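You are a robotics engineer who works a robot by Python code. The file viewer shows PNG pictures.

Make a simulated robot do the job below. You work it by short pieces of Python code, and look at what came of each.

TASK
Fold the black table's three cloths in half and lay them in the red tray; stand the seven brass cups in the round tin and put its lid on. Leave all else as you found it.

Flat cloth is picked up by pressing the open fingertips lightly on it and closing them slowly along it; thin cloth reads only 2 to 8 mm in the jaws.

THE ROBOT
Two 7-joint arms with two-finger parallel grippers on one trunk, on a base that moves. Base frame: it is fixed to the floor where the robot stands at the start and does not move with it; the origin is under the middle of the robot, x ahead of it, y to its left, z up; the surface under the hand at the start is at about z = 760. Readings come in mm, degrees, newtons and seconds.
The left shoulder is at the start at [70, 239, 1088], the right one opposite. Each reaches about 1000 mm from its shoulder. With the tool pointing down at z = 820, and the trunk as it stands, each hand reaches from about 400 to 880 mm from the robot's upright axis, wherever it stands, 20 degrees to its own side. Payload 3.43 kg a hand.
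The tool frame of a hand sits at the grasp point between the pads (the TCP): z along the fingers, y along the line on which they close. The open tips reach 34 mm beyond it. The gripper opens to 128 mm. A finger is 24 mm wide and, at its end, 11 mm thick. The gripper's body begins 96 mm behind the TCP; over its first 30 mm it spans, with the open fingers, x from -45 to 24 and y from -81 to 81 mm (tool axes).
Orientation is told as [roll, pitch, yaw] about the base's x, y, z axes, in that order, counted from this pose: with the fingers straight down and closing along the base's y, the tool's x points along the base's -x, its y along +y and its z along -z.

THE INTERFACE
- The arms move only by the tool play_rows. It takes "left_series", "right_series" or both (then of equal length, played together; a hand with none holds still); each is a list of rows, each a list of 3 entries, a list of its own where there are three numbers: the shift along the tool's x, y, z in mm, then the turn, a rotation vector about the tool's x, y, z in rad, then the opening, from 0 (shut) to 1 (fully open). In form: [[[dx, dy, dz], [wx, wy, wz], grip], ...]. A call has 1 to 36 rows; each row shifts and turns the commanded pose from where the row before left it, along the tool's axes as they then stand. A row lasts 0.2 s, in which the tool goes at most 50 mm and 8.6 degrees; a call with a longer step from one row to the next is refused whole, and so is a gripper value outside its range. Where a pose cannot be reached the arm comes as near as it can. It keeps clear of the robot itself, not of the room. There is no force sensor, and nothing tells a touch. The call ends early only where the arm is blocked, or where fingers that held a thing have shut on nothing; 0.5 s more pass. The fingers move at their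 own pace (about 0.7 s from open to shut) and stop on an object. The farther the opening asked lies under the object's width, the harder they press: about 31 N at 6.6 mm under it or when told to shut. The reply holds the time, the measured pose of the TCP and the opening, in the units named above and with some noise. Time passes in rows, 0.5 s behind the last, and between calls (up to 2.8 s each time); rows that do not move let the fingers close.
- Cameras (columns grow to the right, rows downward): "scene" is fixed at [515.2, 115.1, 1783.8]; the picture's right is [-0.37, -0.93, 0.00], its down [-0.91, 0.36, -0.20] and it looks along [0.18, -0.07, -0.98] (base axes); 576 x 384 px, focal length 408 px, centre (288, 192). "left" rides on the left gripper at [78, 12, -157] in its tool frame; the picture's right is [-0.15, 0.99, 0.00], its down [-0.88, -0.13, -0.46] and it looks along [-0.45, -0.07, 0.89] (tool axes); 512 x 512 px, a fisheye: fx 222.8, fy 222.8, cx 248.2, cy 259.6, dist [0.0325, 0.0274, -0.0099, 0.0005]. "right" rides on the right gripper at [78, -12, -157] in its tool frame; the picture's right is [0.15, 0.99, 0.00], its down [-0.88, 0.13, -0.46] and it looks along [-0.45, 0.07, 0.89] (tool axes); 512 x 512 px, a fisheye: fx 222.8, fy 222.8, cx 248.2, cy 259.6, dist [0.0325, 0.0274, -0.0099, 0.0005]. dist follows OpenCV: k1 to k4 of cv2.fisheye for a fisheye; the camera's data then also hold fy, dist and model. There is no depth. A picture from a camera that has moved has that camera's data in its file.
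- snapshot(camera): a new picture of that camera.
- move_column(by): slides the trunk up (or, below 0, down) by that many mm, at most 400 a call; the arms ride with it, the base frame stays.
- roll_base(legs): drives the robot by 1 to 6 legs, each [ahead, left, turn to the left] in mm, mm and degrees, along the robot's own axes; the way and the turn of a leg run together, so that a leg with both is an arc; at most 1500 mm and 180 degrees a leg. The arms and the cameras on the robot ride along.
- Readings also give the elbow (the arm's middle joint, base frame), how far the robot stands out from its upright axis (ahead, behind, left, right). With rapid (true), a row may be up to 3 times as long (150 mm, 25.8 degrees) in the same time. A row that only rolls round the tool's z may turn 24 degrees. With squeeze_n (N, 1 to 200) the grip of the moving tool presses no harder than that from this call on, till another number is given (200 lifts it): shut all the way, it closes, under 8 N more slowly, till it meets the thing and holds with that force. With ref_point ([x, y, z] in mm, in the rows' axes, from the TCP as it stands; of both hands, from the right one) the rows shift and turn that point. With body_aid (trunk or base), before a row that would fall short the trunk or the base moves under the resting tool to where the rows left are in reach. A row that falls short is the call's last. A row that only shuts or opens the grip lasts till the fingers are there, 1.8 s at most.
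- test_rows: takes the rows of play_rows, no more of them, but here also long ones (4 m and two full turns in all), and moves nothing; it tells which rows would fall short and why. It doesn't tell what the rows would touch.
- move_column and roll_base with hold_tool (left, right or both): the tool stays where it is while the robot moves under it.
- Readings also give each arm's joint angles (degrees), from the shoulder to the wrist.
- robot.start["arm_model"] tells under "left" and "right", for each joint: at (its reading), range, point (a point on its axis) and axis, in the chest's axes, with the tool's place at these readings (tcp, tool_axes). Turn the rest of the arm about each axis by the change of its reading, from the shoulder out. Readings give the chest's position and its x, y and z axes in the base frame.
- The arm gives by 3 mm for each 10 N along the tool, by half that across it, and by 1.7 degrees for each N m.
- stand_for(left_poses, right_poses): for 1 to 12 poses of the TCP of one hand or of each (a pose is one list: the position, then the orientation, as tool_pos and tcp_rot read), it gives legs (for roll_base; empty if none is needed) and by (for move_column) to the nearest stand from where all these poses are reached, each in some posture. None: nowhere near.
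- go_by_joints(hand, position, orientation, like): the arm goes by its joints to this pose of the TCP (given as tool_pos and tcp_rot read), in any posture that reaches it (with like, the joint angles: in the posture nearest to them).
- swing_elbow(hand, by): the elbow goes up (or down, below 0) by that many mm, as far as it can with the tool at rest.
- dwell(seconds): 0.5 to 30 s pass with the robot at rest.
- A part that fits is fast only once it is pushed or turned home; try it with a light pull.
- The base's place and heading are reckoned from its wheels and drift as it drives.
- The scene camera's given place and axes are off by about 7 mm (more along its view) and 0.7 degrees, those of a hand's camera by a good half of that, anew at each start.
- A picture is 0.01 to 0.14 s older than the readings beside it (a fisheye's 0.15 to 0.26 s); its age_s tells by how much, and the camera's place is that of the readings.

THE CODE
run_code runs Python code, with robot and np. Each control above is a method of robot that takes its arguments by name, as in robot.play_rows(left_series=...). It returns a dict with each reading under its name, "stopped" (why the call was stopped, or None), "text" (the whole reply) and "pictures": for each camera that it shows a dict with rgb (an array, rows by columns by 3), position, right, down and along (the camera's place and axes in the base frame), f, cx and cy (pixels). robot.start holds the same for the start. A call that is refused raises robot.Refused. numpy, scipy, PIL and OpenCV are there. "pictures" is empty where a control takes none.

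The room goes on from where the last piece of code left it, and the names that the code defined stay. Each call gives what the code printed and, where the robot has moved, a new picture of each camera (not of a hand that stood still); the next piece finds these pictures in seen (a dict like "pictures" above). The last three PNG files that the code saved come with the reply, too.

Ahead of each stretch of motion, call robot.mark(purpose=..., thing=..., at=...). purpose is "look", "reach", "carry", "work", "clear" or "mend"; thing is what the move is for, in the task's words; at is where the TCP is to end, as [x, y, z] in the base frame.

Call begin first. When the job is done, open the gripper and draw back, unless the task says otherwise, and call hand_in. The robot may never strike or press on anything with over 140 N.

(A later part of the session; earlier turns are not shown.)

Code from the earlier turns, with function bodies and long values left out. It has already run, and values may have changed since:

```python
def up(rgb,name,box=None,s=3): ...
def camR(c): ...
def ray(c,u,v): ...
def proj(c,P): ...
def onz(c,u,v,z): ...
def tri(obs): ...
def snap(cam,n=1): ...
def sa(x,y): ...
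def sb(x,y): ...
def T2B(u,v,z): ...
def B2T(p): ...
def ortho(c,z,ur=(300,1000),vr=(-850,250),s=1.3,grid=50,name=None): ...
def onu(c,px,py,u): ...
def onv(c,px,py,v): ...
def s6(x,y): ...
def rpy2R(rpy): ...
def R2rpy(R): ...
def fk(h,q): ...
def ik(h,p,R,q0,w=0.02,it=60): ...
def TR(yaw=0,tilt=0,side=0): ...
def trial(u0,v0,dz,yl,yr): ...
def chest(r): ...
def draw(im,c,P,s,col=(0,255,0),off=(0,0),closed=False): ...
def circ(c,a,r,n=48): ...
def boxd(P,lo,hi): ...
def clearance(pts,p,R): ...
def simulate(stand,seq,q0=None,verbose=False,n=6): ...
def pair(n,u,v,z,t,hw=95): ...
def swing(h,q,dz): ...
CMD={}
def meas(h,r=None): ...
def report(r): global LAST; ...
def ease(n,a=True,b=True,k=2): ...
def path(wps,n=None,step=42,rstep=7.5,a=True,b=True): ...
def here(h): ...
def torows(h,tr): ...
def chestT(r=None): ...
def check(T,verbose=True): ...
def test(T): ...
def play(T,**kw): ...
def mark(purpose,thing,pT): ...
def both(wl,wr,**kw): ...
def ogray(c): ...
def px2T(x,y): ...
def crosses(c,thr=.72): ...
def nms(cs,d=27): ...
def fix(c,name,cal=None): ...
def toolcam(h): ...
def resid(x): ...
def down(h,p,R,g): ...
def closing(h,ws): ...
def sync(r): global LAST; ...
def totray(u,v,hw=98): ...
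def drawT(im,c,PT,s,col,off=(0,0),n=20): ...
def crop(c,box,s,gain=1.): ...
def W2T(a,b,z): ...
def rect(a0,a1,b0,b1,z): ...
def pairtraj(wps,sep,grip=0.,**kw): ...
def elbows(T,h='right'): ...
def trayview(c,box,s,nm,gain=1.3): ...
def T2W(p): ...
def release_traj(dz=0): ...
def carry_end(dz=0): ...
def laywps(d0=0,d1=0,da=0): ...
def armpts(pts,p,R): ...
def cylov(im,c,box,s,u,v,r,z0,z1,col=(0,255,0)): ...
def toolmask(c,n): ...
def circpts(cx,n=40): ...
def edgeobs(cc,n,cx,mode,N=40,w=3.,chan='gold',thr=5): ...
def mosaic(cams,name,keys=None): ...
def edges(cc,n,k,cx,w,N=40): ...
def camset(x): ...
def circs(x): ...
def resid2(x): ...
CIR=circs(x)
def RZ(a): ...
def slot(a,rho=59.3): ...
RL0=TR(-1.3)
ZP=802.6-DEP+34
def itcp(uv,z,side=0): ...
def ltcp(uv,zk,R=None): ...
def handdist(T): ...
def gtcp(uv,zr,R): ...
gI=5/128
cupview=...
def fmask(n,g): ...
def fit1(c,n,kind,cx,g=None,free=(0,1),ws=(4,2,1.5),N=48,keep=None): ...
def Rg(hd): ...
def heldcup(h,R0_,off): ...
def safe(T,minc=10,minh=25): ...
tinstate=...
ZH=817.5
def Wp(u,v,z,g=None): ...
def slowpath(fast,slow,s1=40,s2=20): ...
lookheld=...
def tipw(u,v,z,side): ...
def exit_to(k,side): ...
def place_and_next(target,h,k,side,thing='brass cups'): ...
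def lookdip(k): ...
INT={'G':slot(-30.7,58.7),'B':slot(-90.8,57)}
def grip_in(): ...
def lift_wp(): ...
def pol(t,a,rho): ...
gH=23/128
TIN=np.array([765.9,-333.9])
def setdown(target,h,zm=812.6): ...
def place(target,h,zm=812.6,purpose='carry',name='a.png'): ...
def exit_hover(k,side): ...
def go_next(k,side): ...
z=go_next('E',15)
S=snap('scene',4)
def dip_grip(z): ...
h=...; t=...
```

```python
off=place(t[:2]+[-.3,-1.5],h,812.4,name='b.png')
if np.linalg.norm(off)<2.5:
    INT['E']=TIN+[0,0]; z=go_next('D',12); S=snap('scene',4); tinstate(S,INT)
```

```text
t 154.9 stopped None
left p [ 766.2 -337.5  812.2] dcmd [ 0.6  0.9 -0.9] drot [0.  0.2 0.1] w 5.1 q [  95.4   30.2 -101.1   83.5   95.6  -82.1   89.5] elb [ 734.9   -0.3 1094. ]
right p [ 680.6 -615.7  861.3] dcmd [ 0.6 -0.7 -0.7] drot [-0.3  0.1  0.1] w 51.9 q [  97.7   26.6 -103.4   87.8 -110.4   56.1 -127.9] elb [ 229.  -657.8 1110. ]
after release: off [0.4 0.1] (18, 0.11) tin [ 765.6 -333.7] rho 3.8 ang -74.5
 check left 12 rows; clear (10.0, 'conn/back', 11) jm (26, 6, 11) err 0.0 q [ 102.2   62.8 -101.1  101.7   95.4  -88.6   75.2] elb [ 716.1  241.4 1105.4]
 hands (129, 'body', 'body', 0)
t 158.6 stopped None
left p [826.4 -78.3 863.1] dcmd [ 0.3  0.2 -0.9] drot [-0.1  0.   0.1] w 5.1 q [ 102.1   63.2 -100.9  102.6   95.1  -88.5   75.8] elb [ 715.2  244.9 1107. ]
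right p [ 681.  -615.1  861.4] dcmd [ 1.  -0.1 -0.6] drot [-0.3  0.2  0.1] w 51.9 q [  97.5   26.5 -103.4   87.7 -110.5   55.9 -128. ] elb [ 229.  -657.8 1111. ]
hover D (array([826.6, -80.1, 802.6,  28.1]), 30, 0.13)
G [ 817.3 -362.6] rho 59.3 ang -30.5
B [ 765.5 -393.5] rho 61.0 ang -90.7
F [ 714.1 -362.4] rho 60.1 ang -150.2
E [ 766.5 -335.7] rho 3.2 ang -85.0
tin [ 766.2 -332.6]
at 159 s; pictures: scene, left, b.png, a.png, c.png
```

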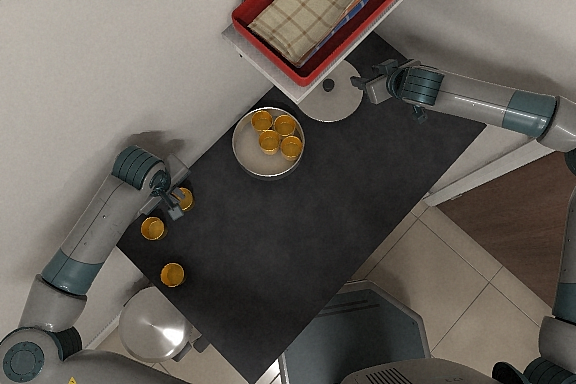

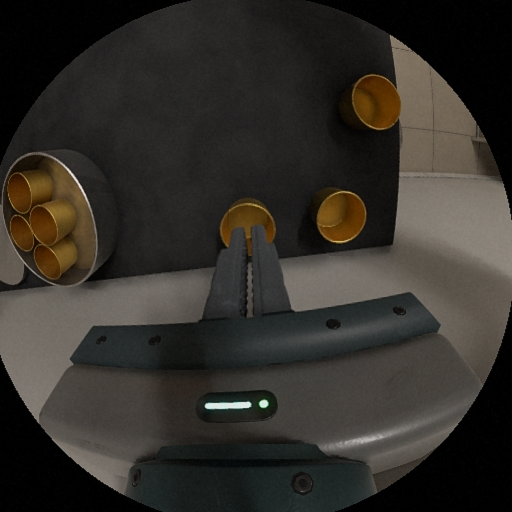

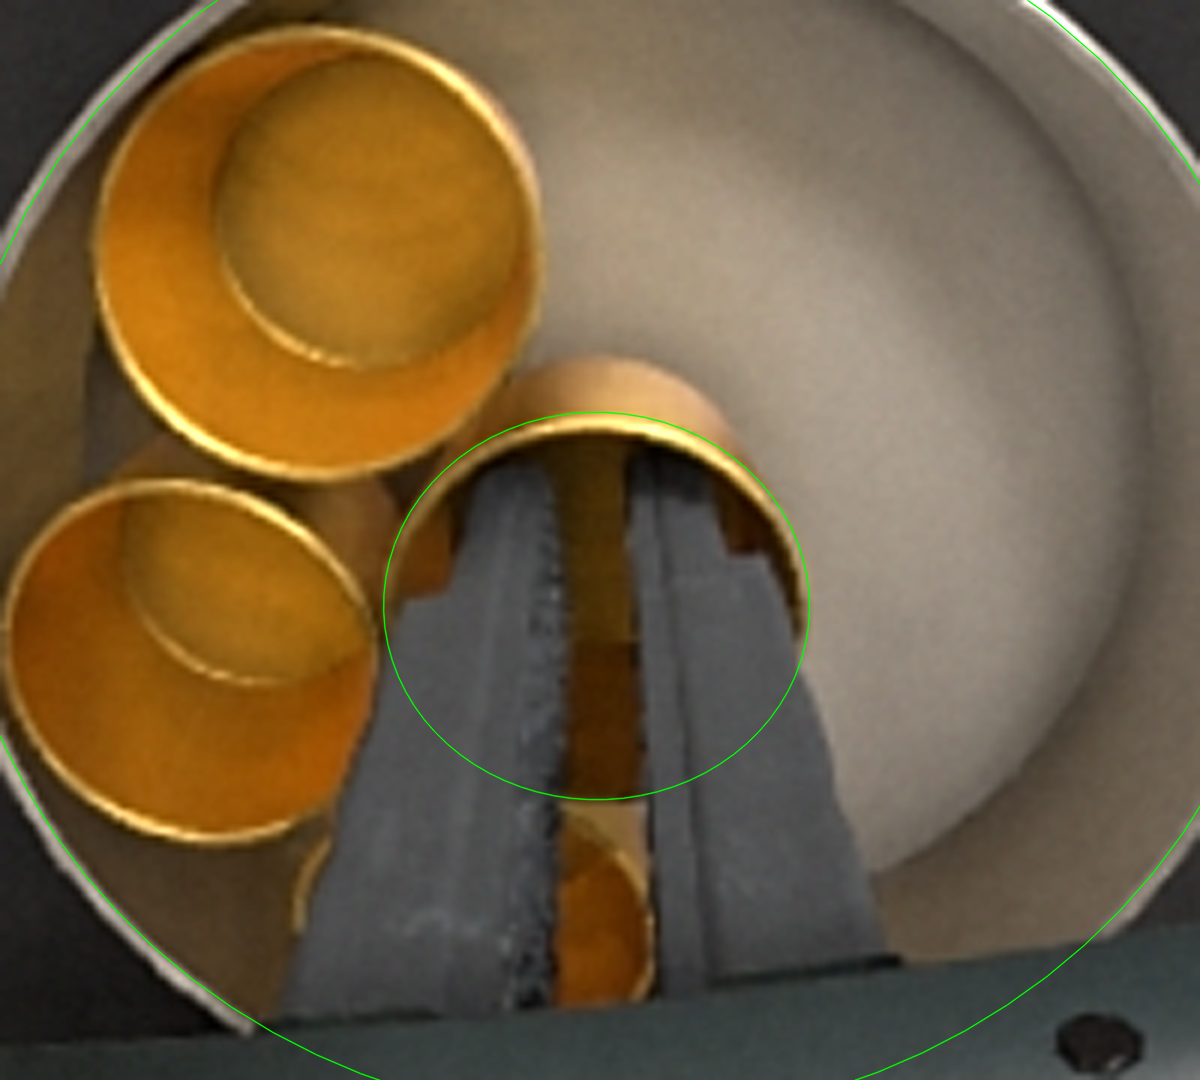

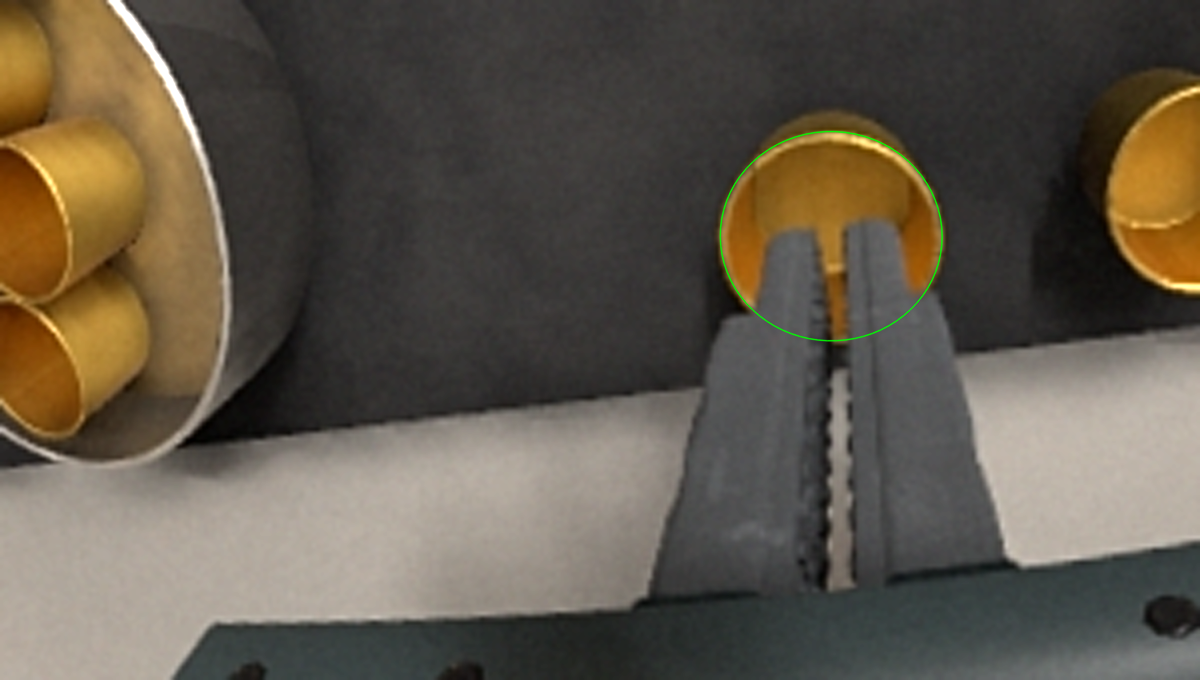

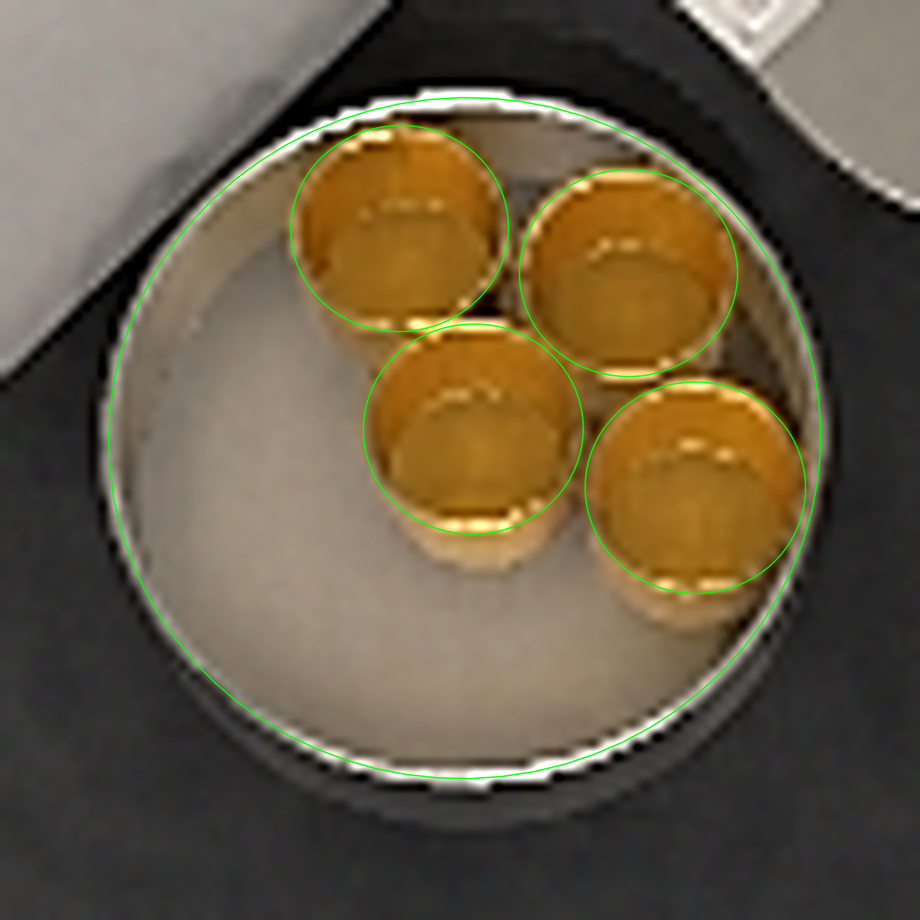

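```python
TIN=np.array([765.8,-333.6]); INT={'G':slot(-30.5,59.3),'B':slot(-90.7,61),'F':slot(-150.2,60.1),'E':TIN+[.3,-3.1]}; CO=np.array([.2,0])
def Wa(a,z,rho=58): return Wp(*slot(a,rho),z)
_lookheld=lookheld
def lookheld(known,name='a.png'):
    snap('left',3); return _lookheld(known,name)
if dip_grip(z):
    p=CMD['left'][0]
    T={'left':slowpath([here('left'),(p+[-1,-3,30],RL0,gH),Wp(812,-150,868)],[Wp(790,-258,868),Wa(67,864),Wa(58,848),Wa(45,828),Wa(31.5,ZH)],s2=17)}
    if safe(T):
        mark('carry','brass cups',T['left'][-1][0]); r=play(T); t,h=lookheld(INT)
```

```text
t 160.7 stopped None
left p [826.5 -80.3 808.9] dcmd [ 0.5  0.3 -1. ] drot [0.  0.2 0.1] w 19.2 q [  96.5   62.9 -101.7  102.4   91.6  -83.4   76.1] elb [ 717.9  241.4 1085. ]
right p [ 681.  -615.2  861.4] dcmd [ 1.  -0.2 -0.6] drot [-0.3  0.2  0.2] w 51.9 q [  97.5   26.5 -103.4   87.7 -110.5   55.9 -128. ] elb [ 229.  -657.8 1111. ]
grip ok True
 check left 14 rows; clear (10.0, 'conn/back', 0) jm (27, 6, 2) err 0.0 q [ 94.3  33.6 -99.6  78.6  94.9 -83.6  81.4] elb [ 740.2   24.8 1088.3]
 hands (179, 'body', 'body', 13)
t 164.0 stopped None
left p [ 815.3 -303.6  816.2] dcmd [ 0.3 -0.3 -1.3] drot [0.1 0.2 0.1] w 19.5 q [  95.1   34.  -100.7   79.6   95.6  -83.    81.9] elb [ 739.3   27.6 1094. ]
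right p [ 680.7 -615.6  861.3] dcmd [ 0.7 -0.6 -0.7] drot [-0.3  0.1  0.2] w 51.9 q [  97.5   26.6 -103.5   87.9 -110.6   55.9 -127.8] elb [ 229.  -657.8 1111. ]
tin [ 767.4 -334. ] 73 0.35 held [ 815.  -302.9  810. ] 13 0.11 off [-0.3  0.7] rho 56.8 ang 33.2
  G [ 817.  -364.2] 32 0.16 rho 58.0 ang -31.4 dist to held 61.3
  B [ 765.9 -394.3] 47 0.43 rho 60.3 ang -91.4 dist to held 103.7
  F [ 715.8 -363.5] 37 0.16 rho 59.4 ang -150.3 dist to held 116.2
  E [ 767.6 -338.1] 40 0.41 rho 4.1 ang -87.7 dist to held 59.0
at 164 s; pictures: scene, left, a.png
```

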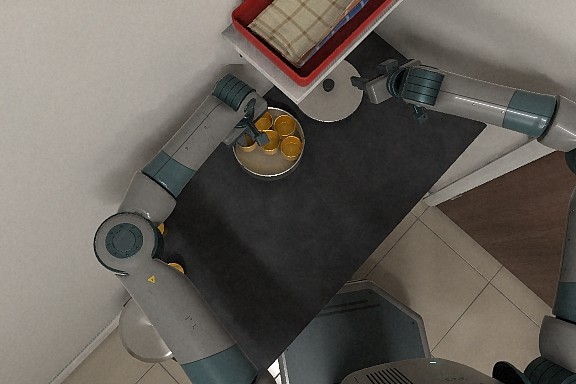

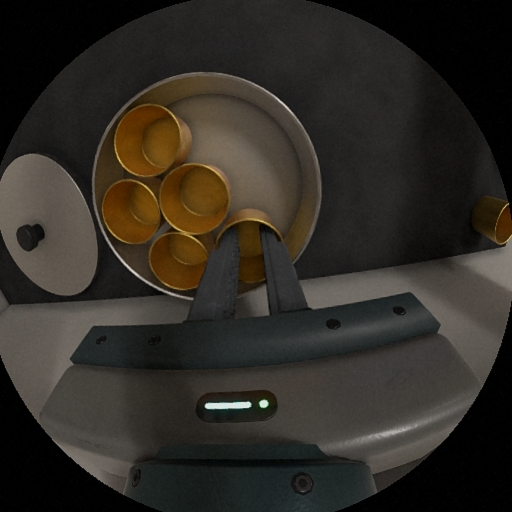

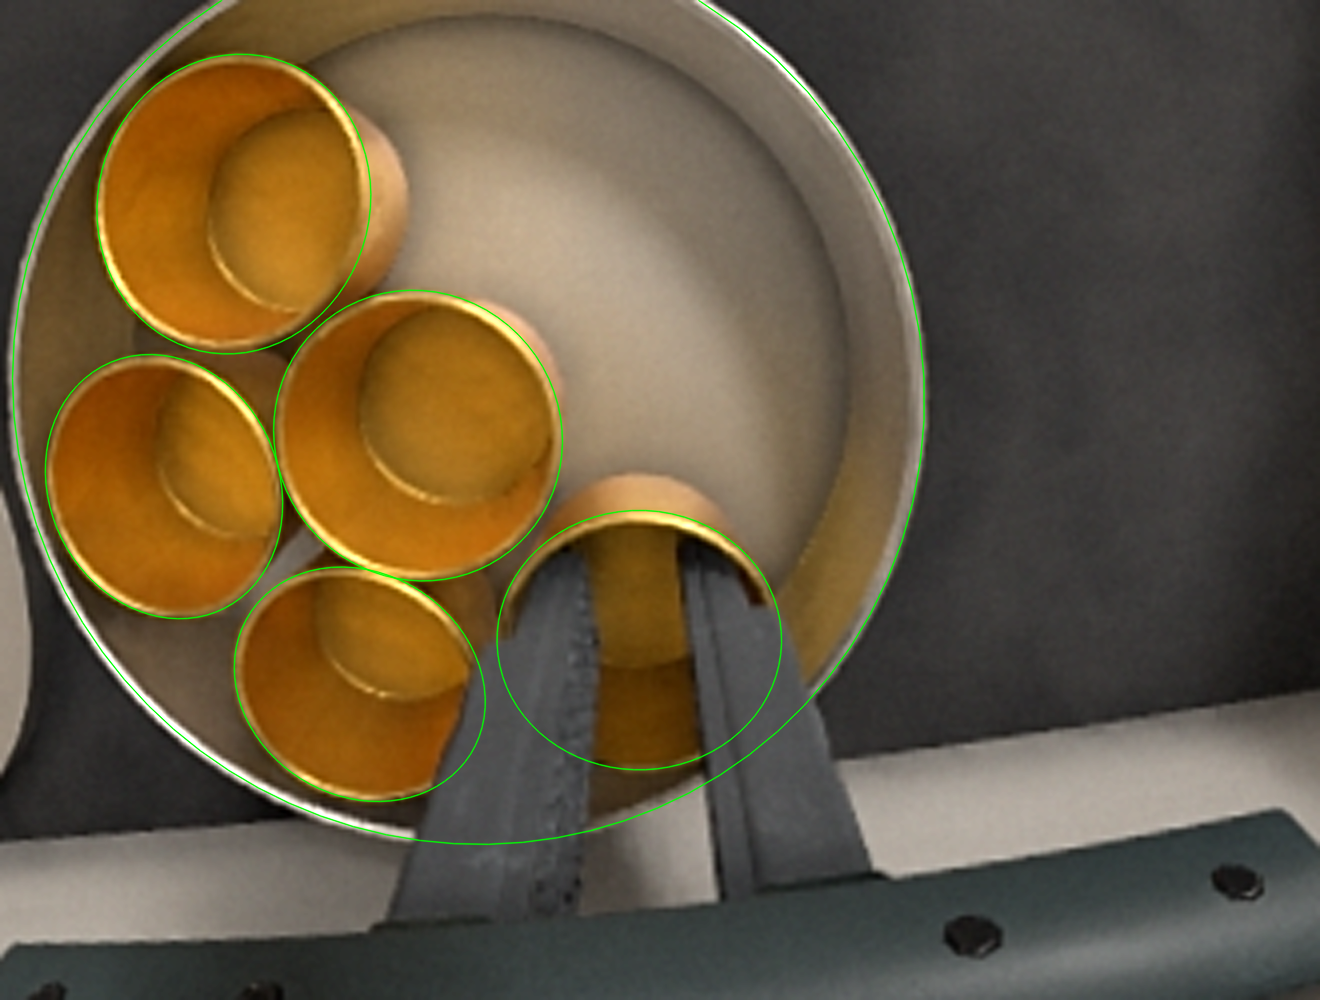

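```python
def place(target,h,zm=812.4,purpose='carry',name='b.png'):
    T={'left':setdown(target,h,zm)}; mark(purpose,'brass cups',T['left'][-1][0]); r=play(T)
    snap('left',3); c=snap('left',2); pm=meas('left')[0]; z=fit1(c,'left','A',np.r_[pm[:2]+[.3,0],806,28.1],5,ws=(5,3,2,1.5)); t=fit1(c,'left','tin',CIR['tin'],5)[0]
    d=z[0][:2]-t[:2]; off=z[0][:2]-pm[:2]
    print('after release: off',off,z[1:],'tin',t[:2],'rho',np.linalg.norm(d).round(1),'ang',np.degrees(np.arctan2(d[1],d[0])).round(1))
    cupview(c,'left',[z[0],t],(150,150,350,330),4,name); return off
off=place(pol(t,28.8,57.8),h)
if np.linalg.norm(off)<2.5:
    INT['D']=slot(28.8,58); z=go_next('A',7); S=snap('scene',4); tinstate(S,INT)
```

```text
t 165.7 stopped None
left p [ 818.6 -306.9  813.2] dcmd [ 0.4 -0.3 -0.5] drot [-0.1  0.2  0.1] w 5.1 q [  94.6   33.5 -100.5   78.5   95.3  -82.8   81.3] elb [ 739.8   24.  1091. ]
right p [ 680.7 -615.6  861.4] dcmd [ 0.7 -0.6 -0.6] drot [-0.3  0.1  0.1] w 51.9 q [  97.5   26.6 -103.4   87.8 -110.6   55.9 -127.8] elb [ 229.  -657.8 1111. ]
after release: off [-0.6  0.7] (14, 0.1) tin [ 766.3 -333.2] rho 58.3 ang 27.6
 check left 14 rows; clear (18.0, 'conn/back', 0) jm (15, 4, 13) err 0.0 q [ 105.5   87.1 -100.   129.2   94.1  -93.8   79. ] elb [ 621.8  392.2 1075.5]
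 hands (183, 'body', 'body', 0)
t 169.0 stopped None
left p [710.6  66.4 862.4] dcmd [ 0.2 -0.2 -1.6] drot [-0.3  0.   0.1] w 5.1 q [103.8  87.5 -97.8 129.7  94.2 -93.8  79.3] elb [ 619.1  394.6 1074. ]
right p [ 681.  -615.2  861.4] dcmd [ 1.  -0.2 -0.6] drot [-0.3  0.2  0.2] w 51.9 q [  97.5   26.5 -103.4   87.5 -110.4   55.9 -128.2] elb [ 229.  -657.8 1110. ]
hover A (array([710.6,  68.6, 802.6,  28.1]), 29, 0.14)
G [ 817.4 -363.2] rho 59.6 ang -31.0
B [ 765.6 -393.5] rho 61.0 ang -90.6
F [ 714.  -362.2] rho 60.1 ang -150.3
E [ 766.8 -335.6] rho 3.2 ang -79.7
D [ 816.7 -302.7] rho 58.6 ang 30.6
tin [ 766.3 -332.5]
at 169 s; pictures: scene, left, b.png, a.png, c.png
```

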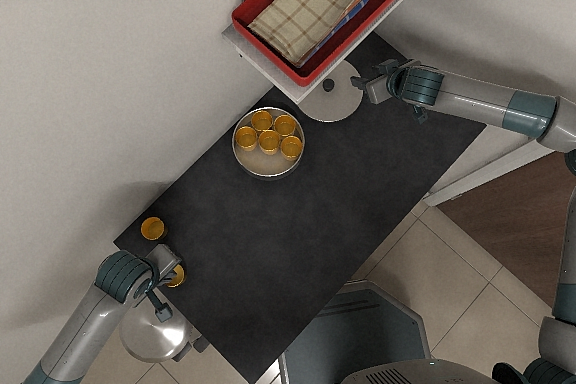

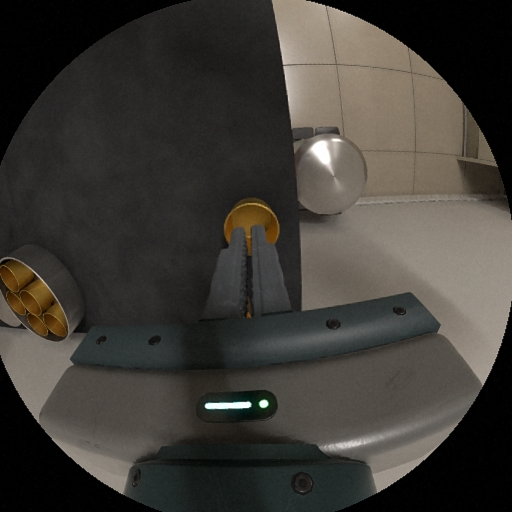

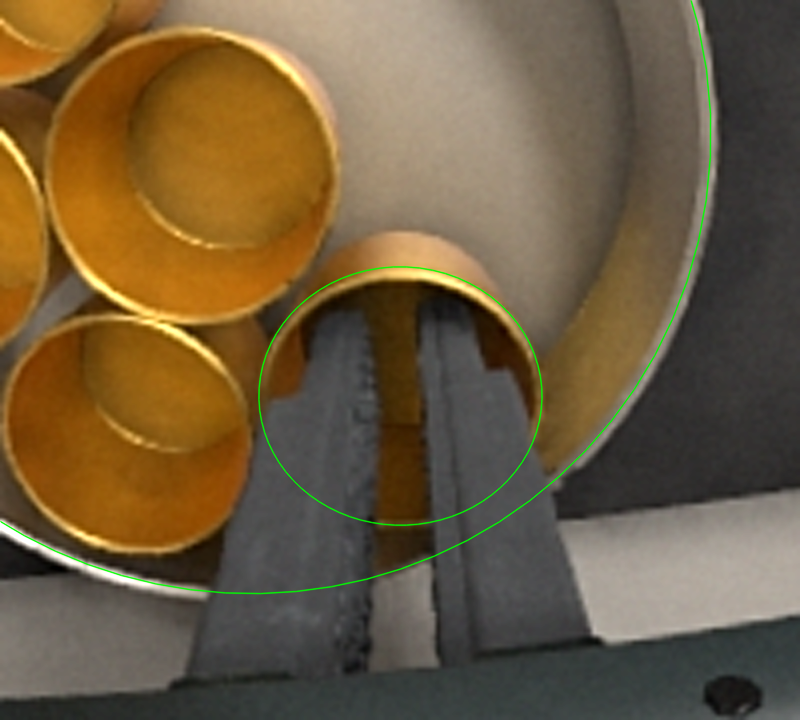

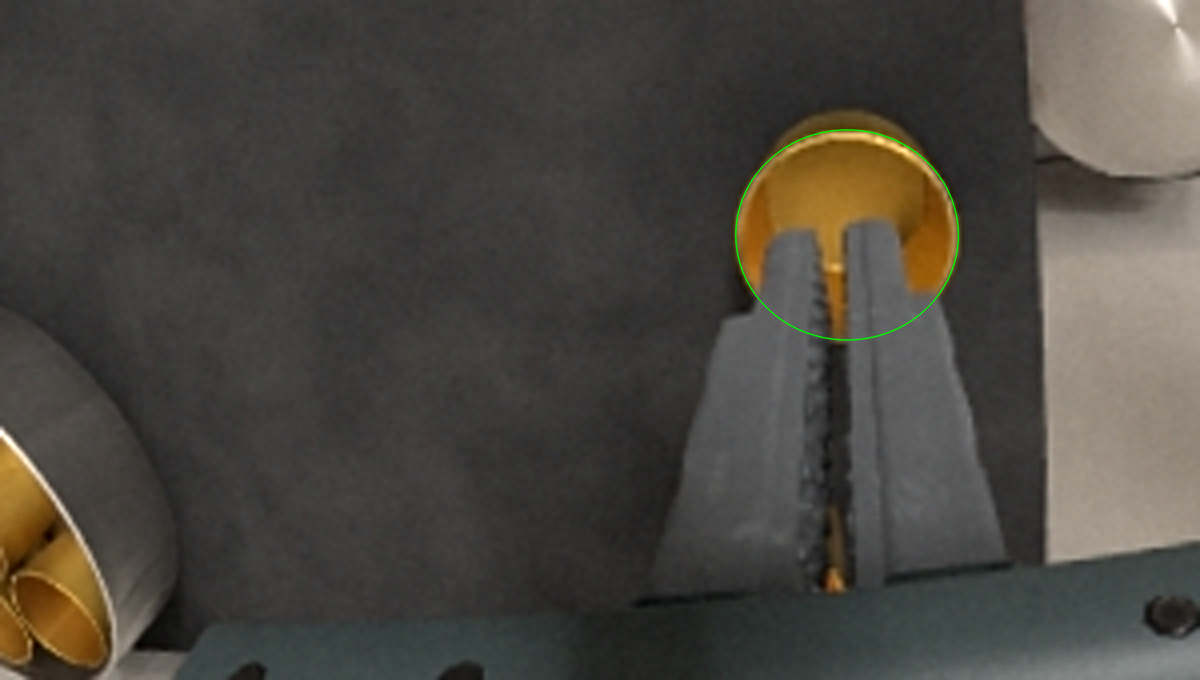

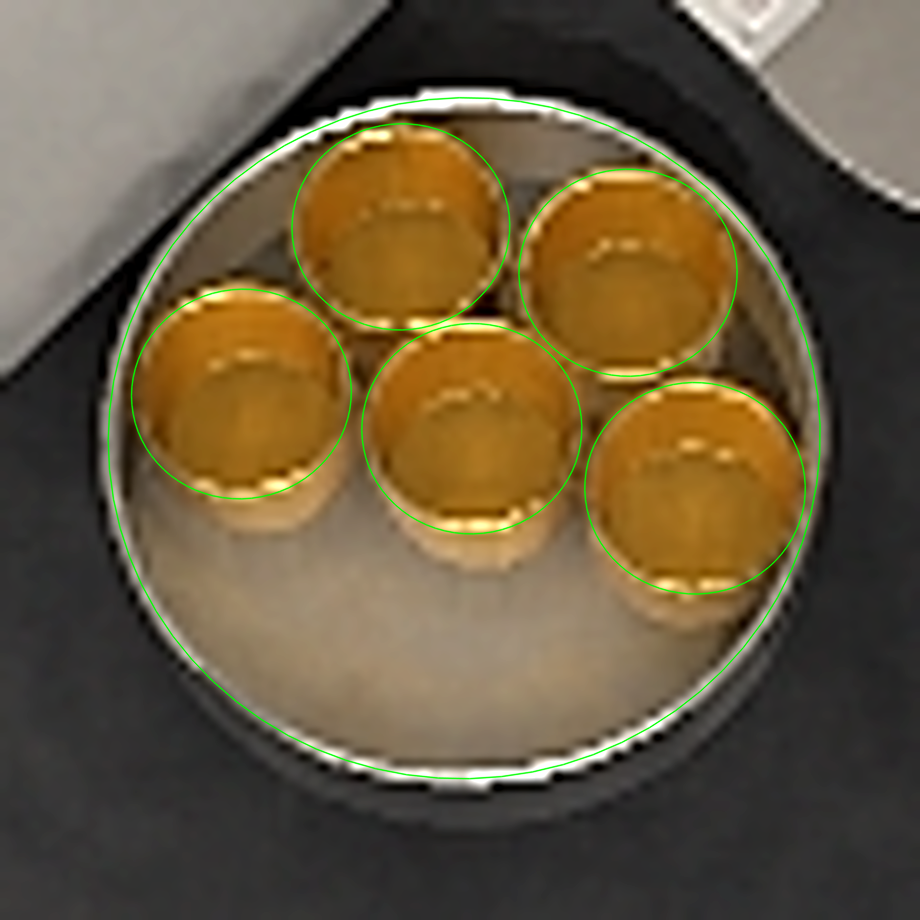

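```python
INT['D']=slot(30.6,58.6); TIN=np.array([766.0,-333.3])
def hold(tr,n=2): return tr+[tr[-1]]*n
z[1]-=1.5   # the picture was taken while the hand was still arriving from the right
if dip_grip(z):
    p=CMD['left'][0]
    T={'left':hold(slowpath([here('left'),(p+[0,-3,30],RL0,gH),Wp(716,-10,868)],[Wp(741,-258,868),Wa(113,864),Wa(122,848),Wa(135,828),Wa(148.5,ZH)],s1=44,s2=17))}
    if safe(T):
        mark('carry','brass cups',T['left'][-1][0]); r=play(T); t,h=_lookheld(INT)
```

```text
t 171.1 stopped None
left p [709.8  67.  808.3] dcmd [-0.3  0.1 -1.6] drot [-0.2  0.3  0.1] w 19.5 q [  97.5   87.7 -101.2  129.8   87.9  -86.7   79.2] elb [ 619.1  394.6 1066. ]
right p [ 681.  -615.2  861.4] dcmd [ 1.  -0.2 -0.6] drot [-0.3  0.2  0.2] w 51.9 q [  97.5   26.5 -103.4   87.5 -110.4   55.9 -128.1] elb [ 229.  -657.8 1110. ]
grip ok True
 check left 18 rows; clear (30.0, 'fore/shelf', 11) jm (15, 4, 0) err 0.0 q [ 94.1  34.5 -98.1  96.4  92.7 -83.9  98.4] elb [ 740.7   32.7 1087.6]
 hands (138, 'body', 'body', 15)
t 174.8 stopped None
left p [ 716.7 -302.8  816.7] dcmd [ 0.4  0.2 -0.8] drot [-0.2  0.2  0.1] w 19.5 q [ 95.5  35.  -99.9  97.7  93.6 -82.4  99.1] elb [ 740.9   35.6 1097. ]
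right p [ 680.6 -615.7  861.3] dcmd [ 0.6 -0.7 -0.7] drot [-0.3  0.1  0.2] w 51.9 q [  97.5   26.6 -103.4   87.8 -110.6   56.  -127.8] elb [ 229.  -657.8 1111. ]
tin [ 766.1 -333.8] 50 0.17 held [ 717.4 -302.4  810.5] 15 0.13 off [0.7 0.4] rho 57.9 ang 147.1
  B [ 764.7 -394.3] 23 0.17 rho 60.5 ang -91.3 dist to held 103.3
  F [ 714.1 -363.6] 36 0.21 rho 59.9 ang -150.2 dist to held 61.2
at 175 s; pictures: scene, left, a.png
```

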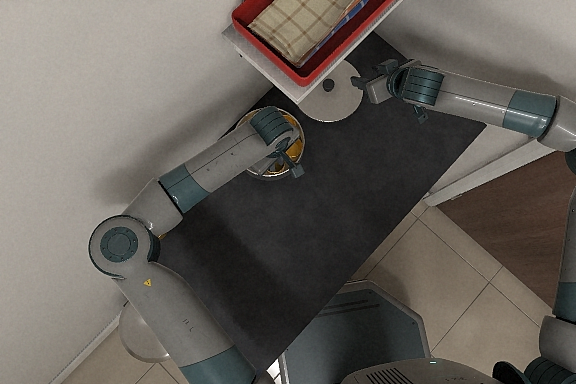

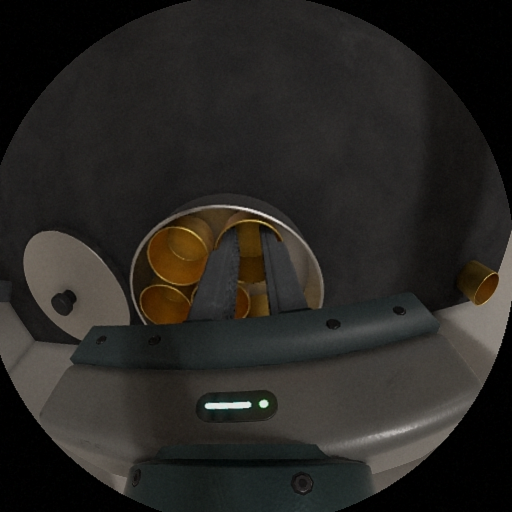

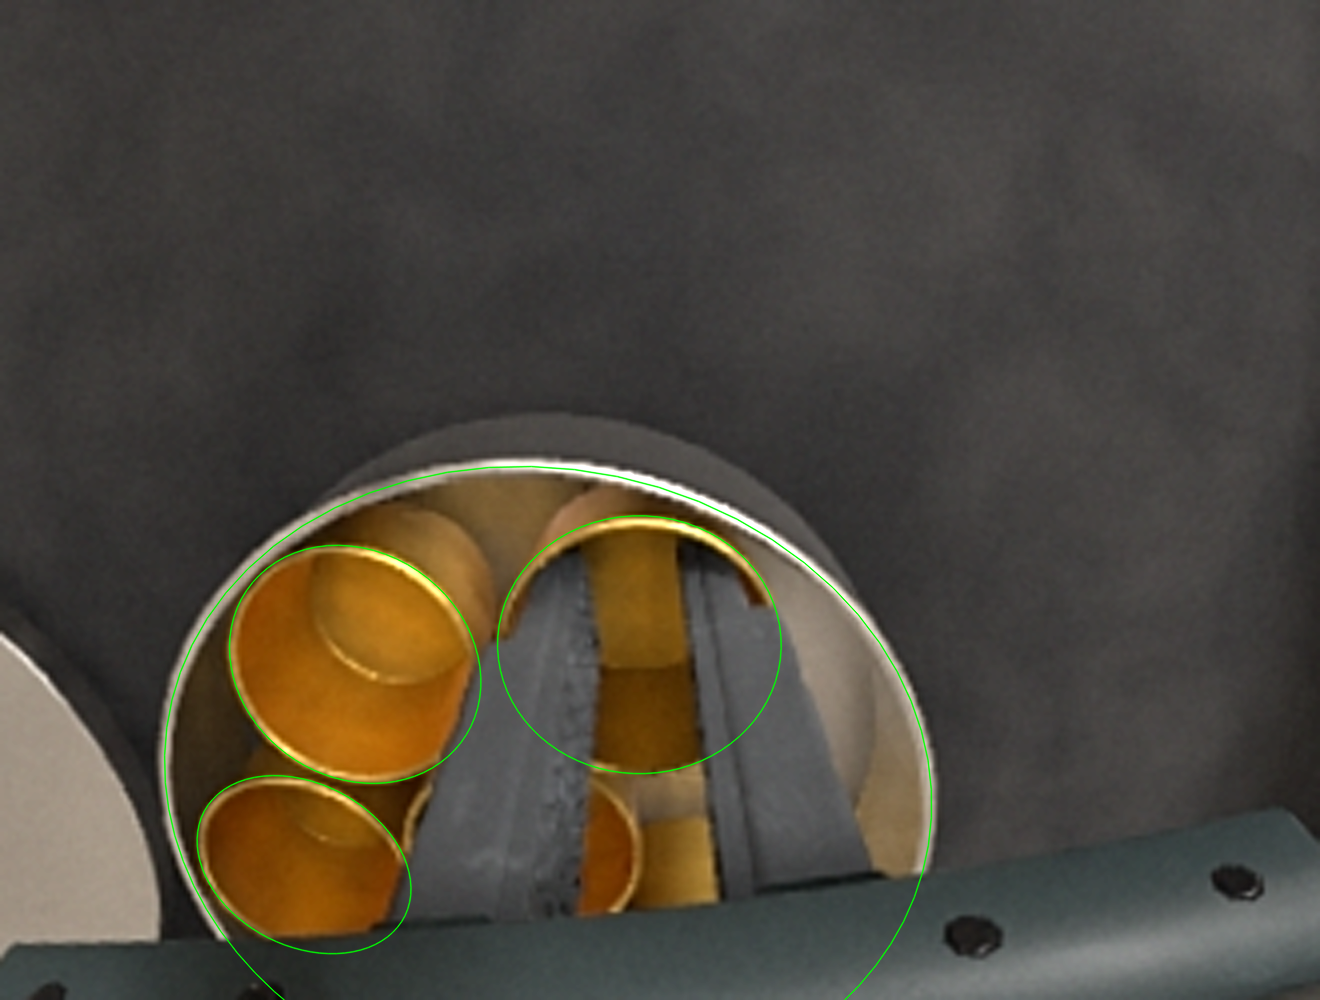

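```python
print(here('left'),meas('left'))
t,h=lookheld(INT)
```

```text
(array([ 716.3, -303. ,  817.5]), array([[-1.,  0.,  0.],
       [ 0.,  1., -0.],
       [ 0.,  0., -1.]]), 0.1796875) (array([ 716.7, -302.8,  816.7]), array([[-1.,  0., -0.],
       [ 0.,  1., -0.],
       [ 0., -0., -1.]]))
tin [ 766.1 -333.8] 50 0.18 held [ 717.4 -302.3  810.5] 11 0.11 off [0.7 0.5] rho 57.9 ang 147.1
  B [ 764.7 -394.3] 23 0.17 rho 60.4 ang -91.3 dist to held 103.4
  F [ 714.  -363.6] 35 0.2 rho 59.9 ang -150.3 dist to held 61.3
at 175 s; pictures: a.png
```

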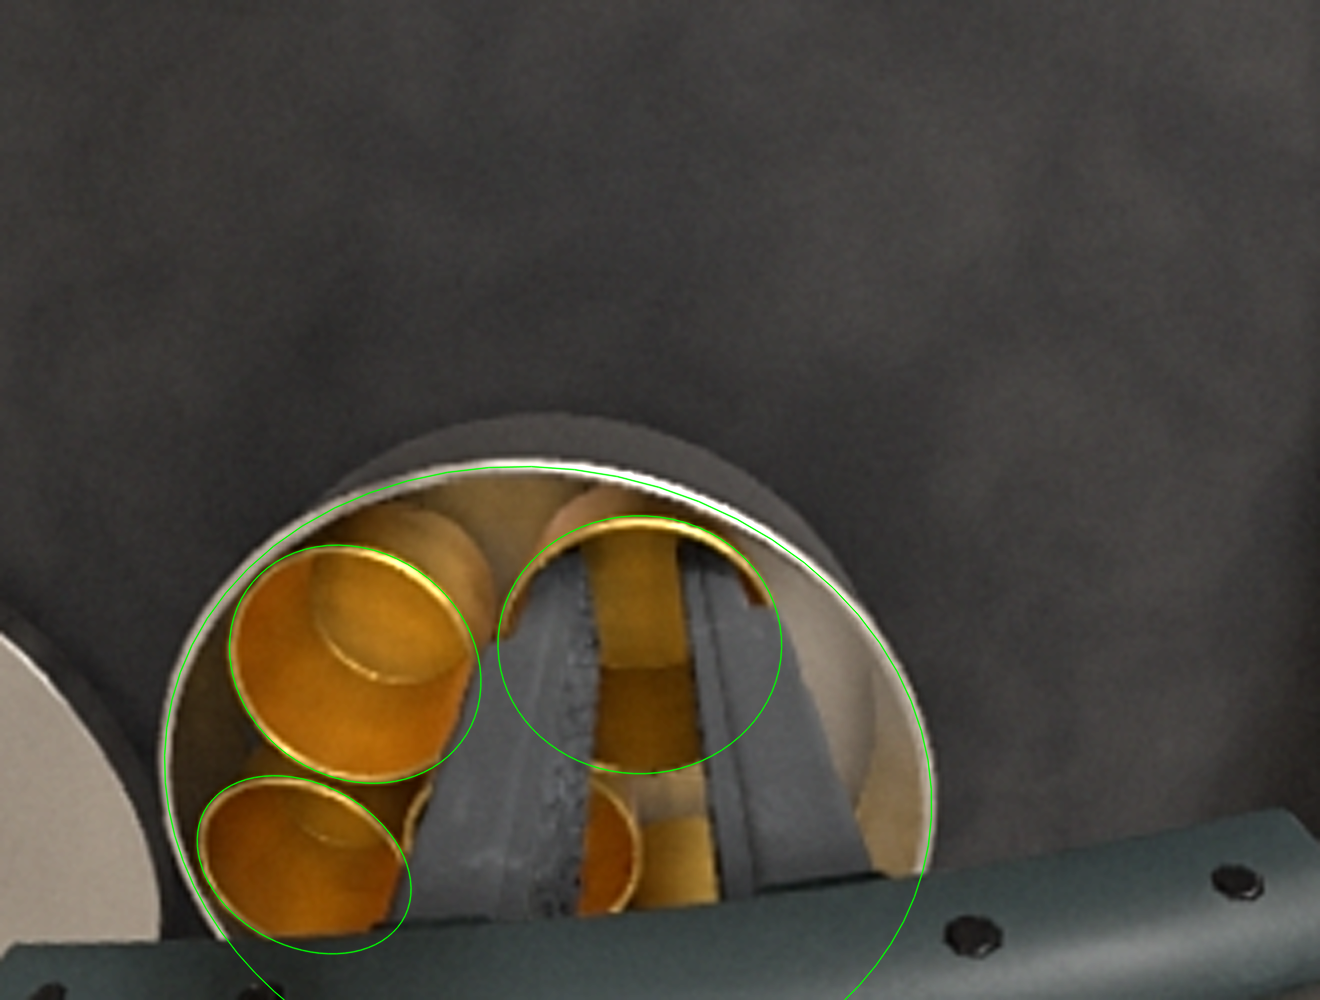

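```python
tg=pol(t,151.5,59); print(tg)
off=place(tg,h)
```

```text
[ 714.2 -305.7]
t 177.0 stopped None
left p [ 713.3 -306.5  812.5] dcmd [ 0.2 -0.1 -0.7] drot [-0.1  0.3  0.1] w 4.5 q [ 95.1  34.4 -99.9  97.5  93.3 -82.3  99.5] elb [ 740.1   31.6 1094. ]
right p [ 680.6 -615.7  861.3] dcmd [ 0.6 -0.7 -0.7] drot [-0.3  0.1  0.1] w 51.9 q [  97.5   26.6 -103.4   87.8 -110.6   55.9 -127.8] elb [ 229.  -657.8 1111. ]
after release: off [-0.1  0.4] (20, 0.14) tin [ 766.  -333.7] rho 59.6 ang 152.4
at 177 s; pictures: scene, left, b.png
```

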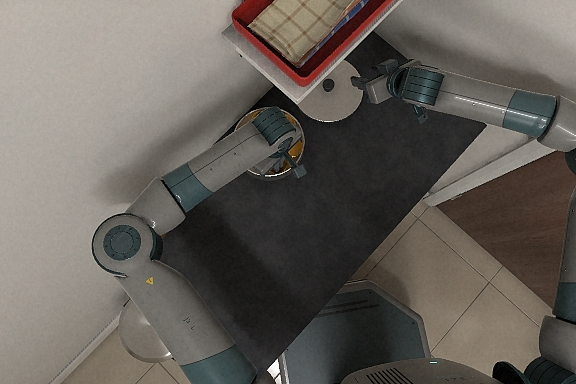

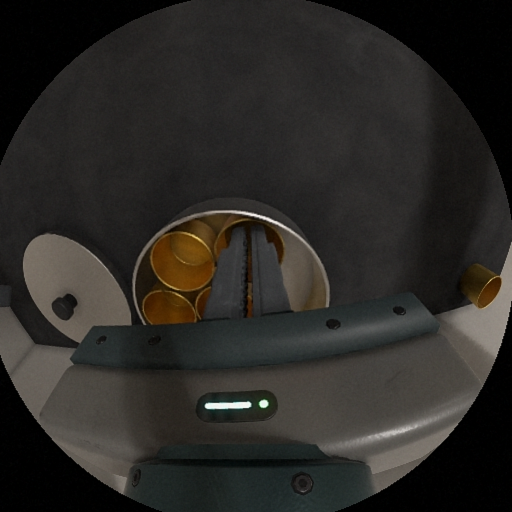

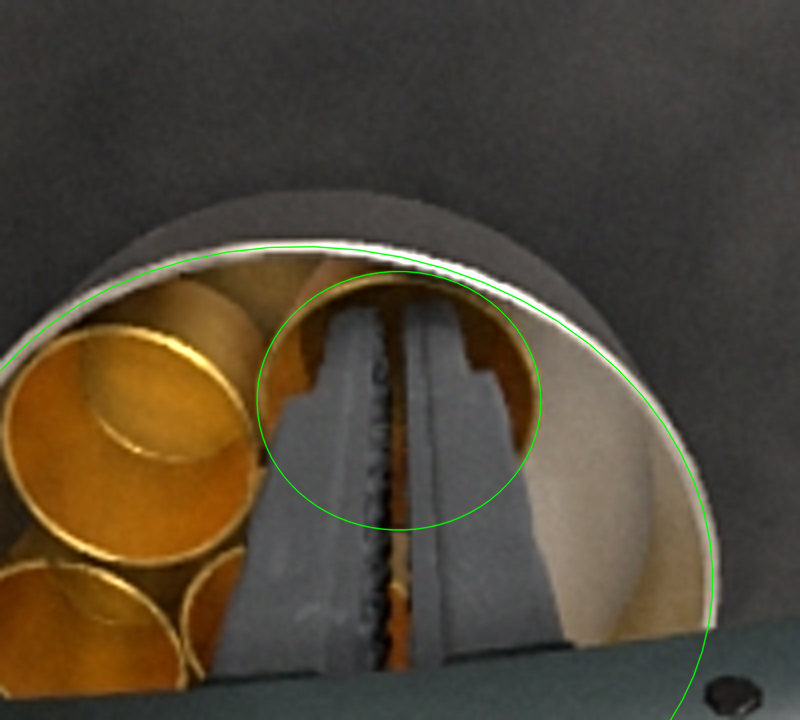

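```python
INT['A']=pol(t,152.4,59.6)
def exit_hover(k,side):
    p,R,g=here('left'); u,v=p[:2]; c=CIR[k][:2]+[-.3,-.3]; z0=p[2]-34
    W=[(p,R,gI),tipw(u,v,z0+20,side*.45),tipw(u,v+.5,820,side)]
    d=c-np.array([u,v])
    W.append(tipw(u+d[0]*.1,v+d[1]*.1,834,side))
    m=np.array([u,v])*.35+c*.65
    W+=[tipw(m[0],m[1],842,side*.3),tipw(c[0],c[1],830,0)]
    return hold(path(W,step=36,rstep=6),1)
tr=exit_hover('C',6)
for p,R,g in tr: print(p.round(1),(p+R[:,2]*34).round(1))
print(safe({'left':tr}))
```

```text
[ 713.1 -305.5  825. ] [ 713.1 -306.4  791. ]
[ 713.1 -303.5  847.4] [ 713.1 -306.6  813.6]
[ 721.3 -278.6  866.3] [ 721.3 -282.2  832.5]
[ 733.  -245.5  870.1] [ 733.  -249.   836.3]
[ 744.7 -212.2  872.6] [ 744.7 -215.3  838.7]
[ 756.4 -178.9  874.3] [ 756.4 -181.4  840.4]
[ 768.  -145.6  875.4] [ 768.  -147.4  841.4]
[ 779.7 -112.2  875.9] [ 779.7 -113.5  841.9]
[791.4 -78.8 875.7] [791.4 -79.7 841.7]
[803.  -45.5 873.4] [803.  -46.1 839.4]
[814.5 -12.4 869.2] [814.5 -12.7 835.2]
[822.2   9.6 865.8] [822.2   9.5 831.8]
[826.   20.6 864. ] [826.   20.6 830. ]
[826.   20.6 864. ] [826.   20.6 830. ]
 check left 14 rows; clear (10.0, 'conn/back', 12) jm (24, 6, 10) err 0.0 q [102.2  75.2 -99.5 106.4  93.6 -91.2  67.9] elb [ 675.9  323.7 1090.7]
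 hands (138, 'body', 'body', 0)
True
at 177 s; pictures: none, as the robot has not moved
```

```python
def exit_hover(k,side):
    p,R,g=here('left'); u,v=p[:2]; c=CIR[k][:2]+[-.3,-.3]; z0=p[2]-34
    d=c-np.array([u,v])
    A=[tipw(u,v,z0+9,side*.2),tipw(u,v,z0+26,side*.55),tipw(u,v+.5,820,side*.9)]
    m=np.array([u,v])*.35+c*.65
    W=[A[-1],tipw(u+d[0]*.05,v+d[1]*.05,830,side),tipw(u+d[0]*.25,v+d[1]*.25,838,side*.8),tipw(m[0],m[1],840,side*.3),tipw(c[0],c[1],830,0)]
    return hold(A+path(W,step=38,rstep=6),1)
tr=exit_hover('C',6)
for p,R,g in tr: print(p.round(1),(p+R[:,2]*34).round(1))
z=go_next('C',6)
```

```text
[ 713.1 -305.6  822.2] [ 713.1 -306.4  788.2]
[ 713.1 -304.4  839.1] [ 713.1 -306.4  805.2]
[ 713.1 -302.7  853.8] [ 713.1 -305.9  820. ]
[ 716.2 -293.7  860.4] [ 716.2 -297.2  826.6]
[ 723.5 -272.9  866.7] [ 723.5 -276.4  832.9]
[ 734.8 -240.4  870.9] [ 734.8 -243.5  837. ]
[ 746.2 -207.8  872.3] [ 746.2 -210.4  838.4]
[ 757.7 -175.1  873.1] [ 757.7 -177.3  839.2]
[ 769.1 -142.4  873.7] [ 769.1 -144.1  839.7]
[ 780.6 -109.7  873.9] [ 780.6 -111.   840. ]
[792.  -77.  873.7] [792.  -77.9 839.7]
[803.4 -44.4 871.7] [803.4 -44.9 837.7]
[814.7 -11.8 868.3] [814.7 -12.1 834.3]
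[822.3   9.8 865.5] [822.3   9.7 831.5]
[826.   20.6 864. ] [826.   20.6 830. ]
[826.   20.6 864. ] [826.   20.6 830. ]
 check left 16 rows; clear (10.0, 'conn/back', 14) jm (24, 6, 12) err 0.0 q [102.2  75.2 -99.6 106.4  93.6 -91.2  67.9] elb [ 675.9  323.7 1090.7]
 hands (137, 'body', 'body', 0)
t 180.7 stopped None
left p [826.   21.8 862.5] dcmd [-0.   1.2 -1.5] drot [-0.4  0.   0. ] w 4.5 q [101.   76.  -97.9 107.3  93.3 -91.4  68.1] elb [ 672.8  328.1 1088. ]
right p [ 681.  -615.3  861.3] dcmd [ 1.  -0.3 -0.7] drot [-0.3  0.2  0.2] w 51.9 q [  97.4   26.5 -103.5   87.6 -110.5   55.8 -128. ] elb [ 229.  -657.8 1111. ]
hover C (array([826.9,  20.5, 802.6,  28.1]), 29, 0.17)
at 181 s; pictures: scene, left, a.png
```

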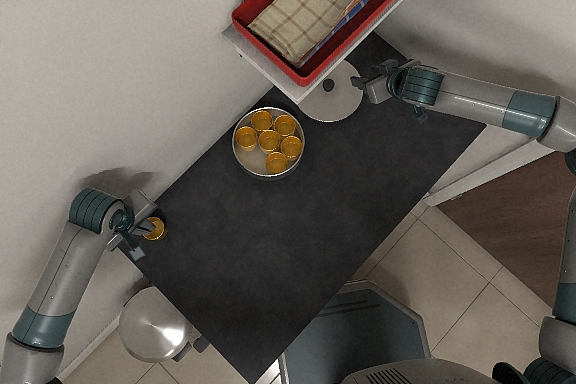

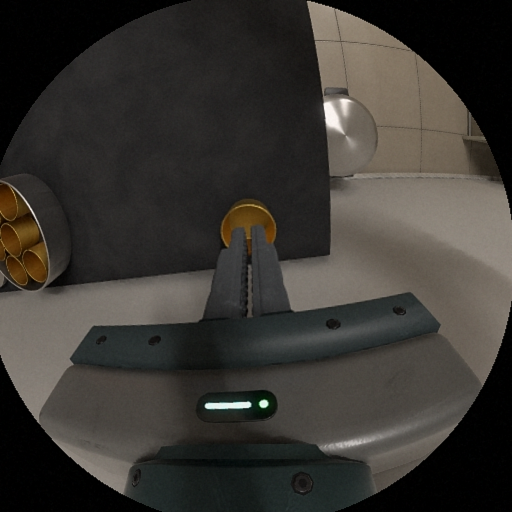

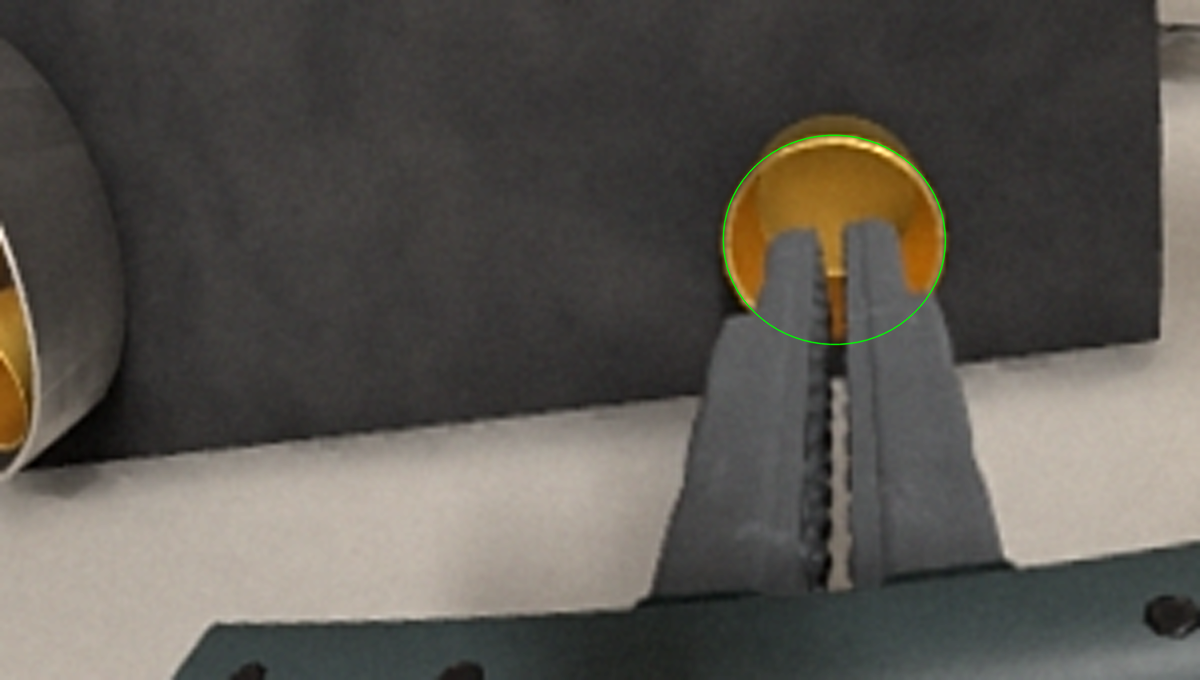

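```python
Ss=[snap('scene',1) for _ in range(1)]
S=snap('scene',4)
ts,cs=tinstate(S,INT)
r=robot.snapshot(camera='left'); print({k:r[k] for k in r if k.startswith('left_t')})
c=snap('left',2); z2=fit1(c,'left','C',CIR['C'],5); print(z2, meas('left')[0])
```

```text
G [ 817.4 -363.3] rho 59.7 ang -31.1
B [ 765.5 -393.5] rho 61.0 ang -90.7
F [ 713.8 -362.5] rho 60.4 ang -150.2
E [ 767.2 -335.8] rho 3.4 ang -73.8
D [ 816.9 -302.5] rho 58.8 ang 30.6
A [ 713.6 -305.1] rho 59.3 ang 152.5
tin [ 766.2 -332.5]
{}
(array([826.9,  20.5, 802.6,  28.1]), 29, 0.18) [826.   21.8 862.5]
at 181 s; pictures: c.png
```

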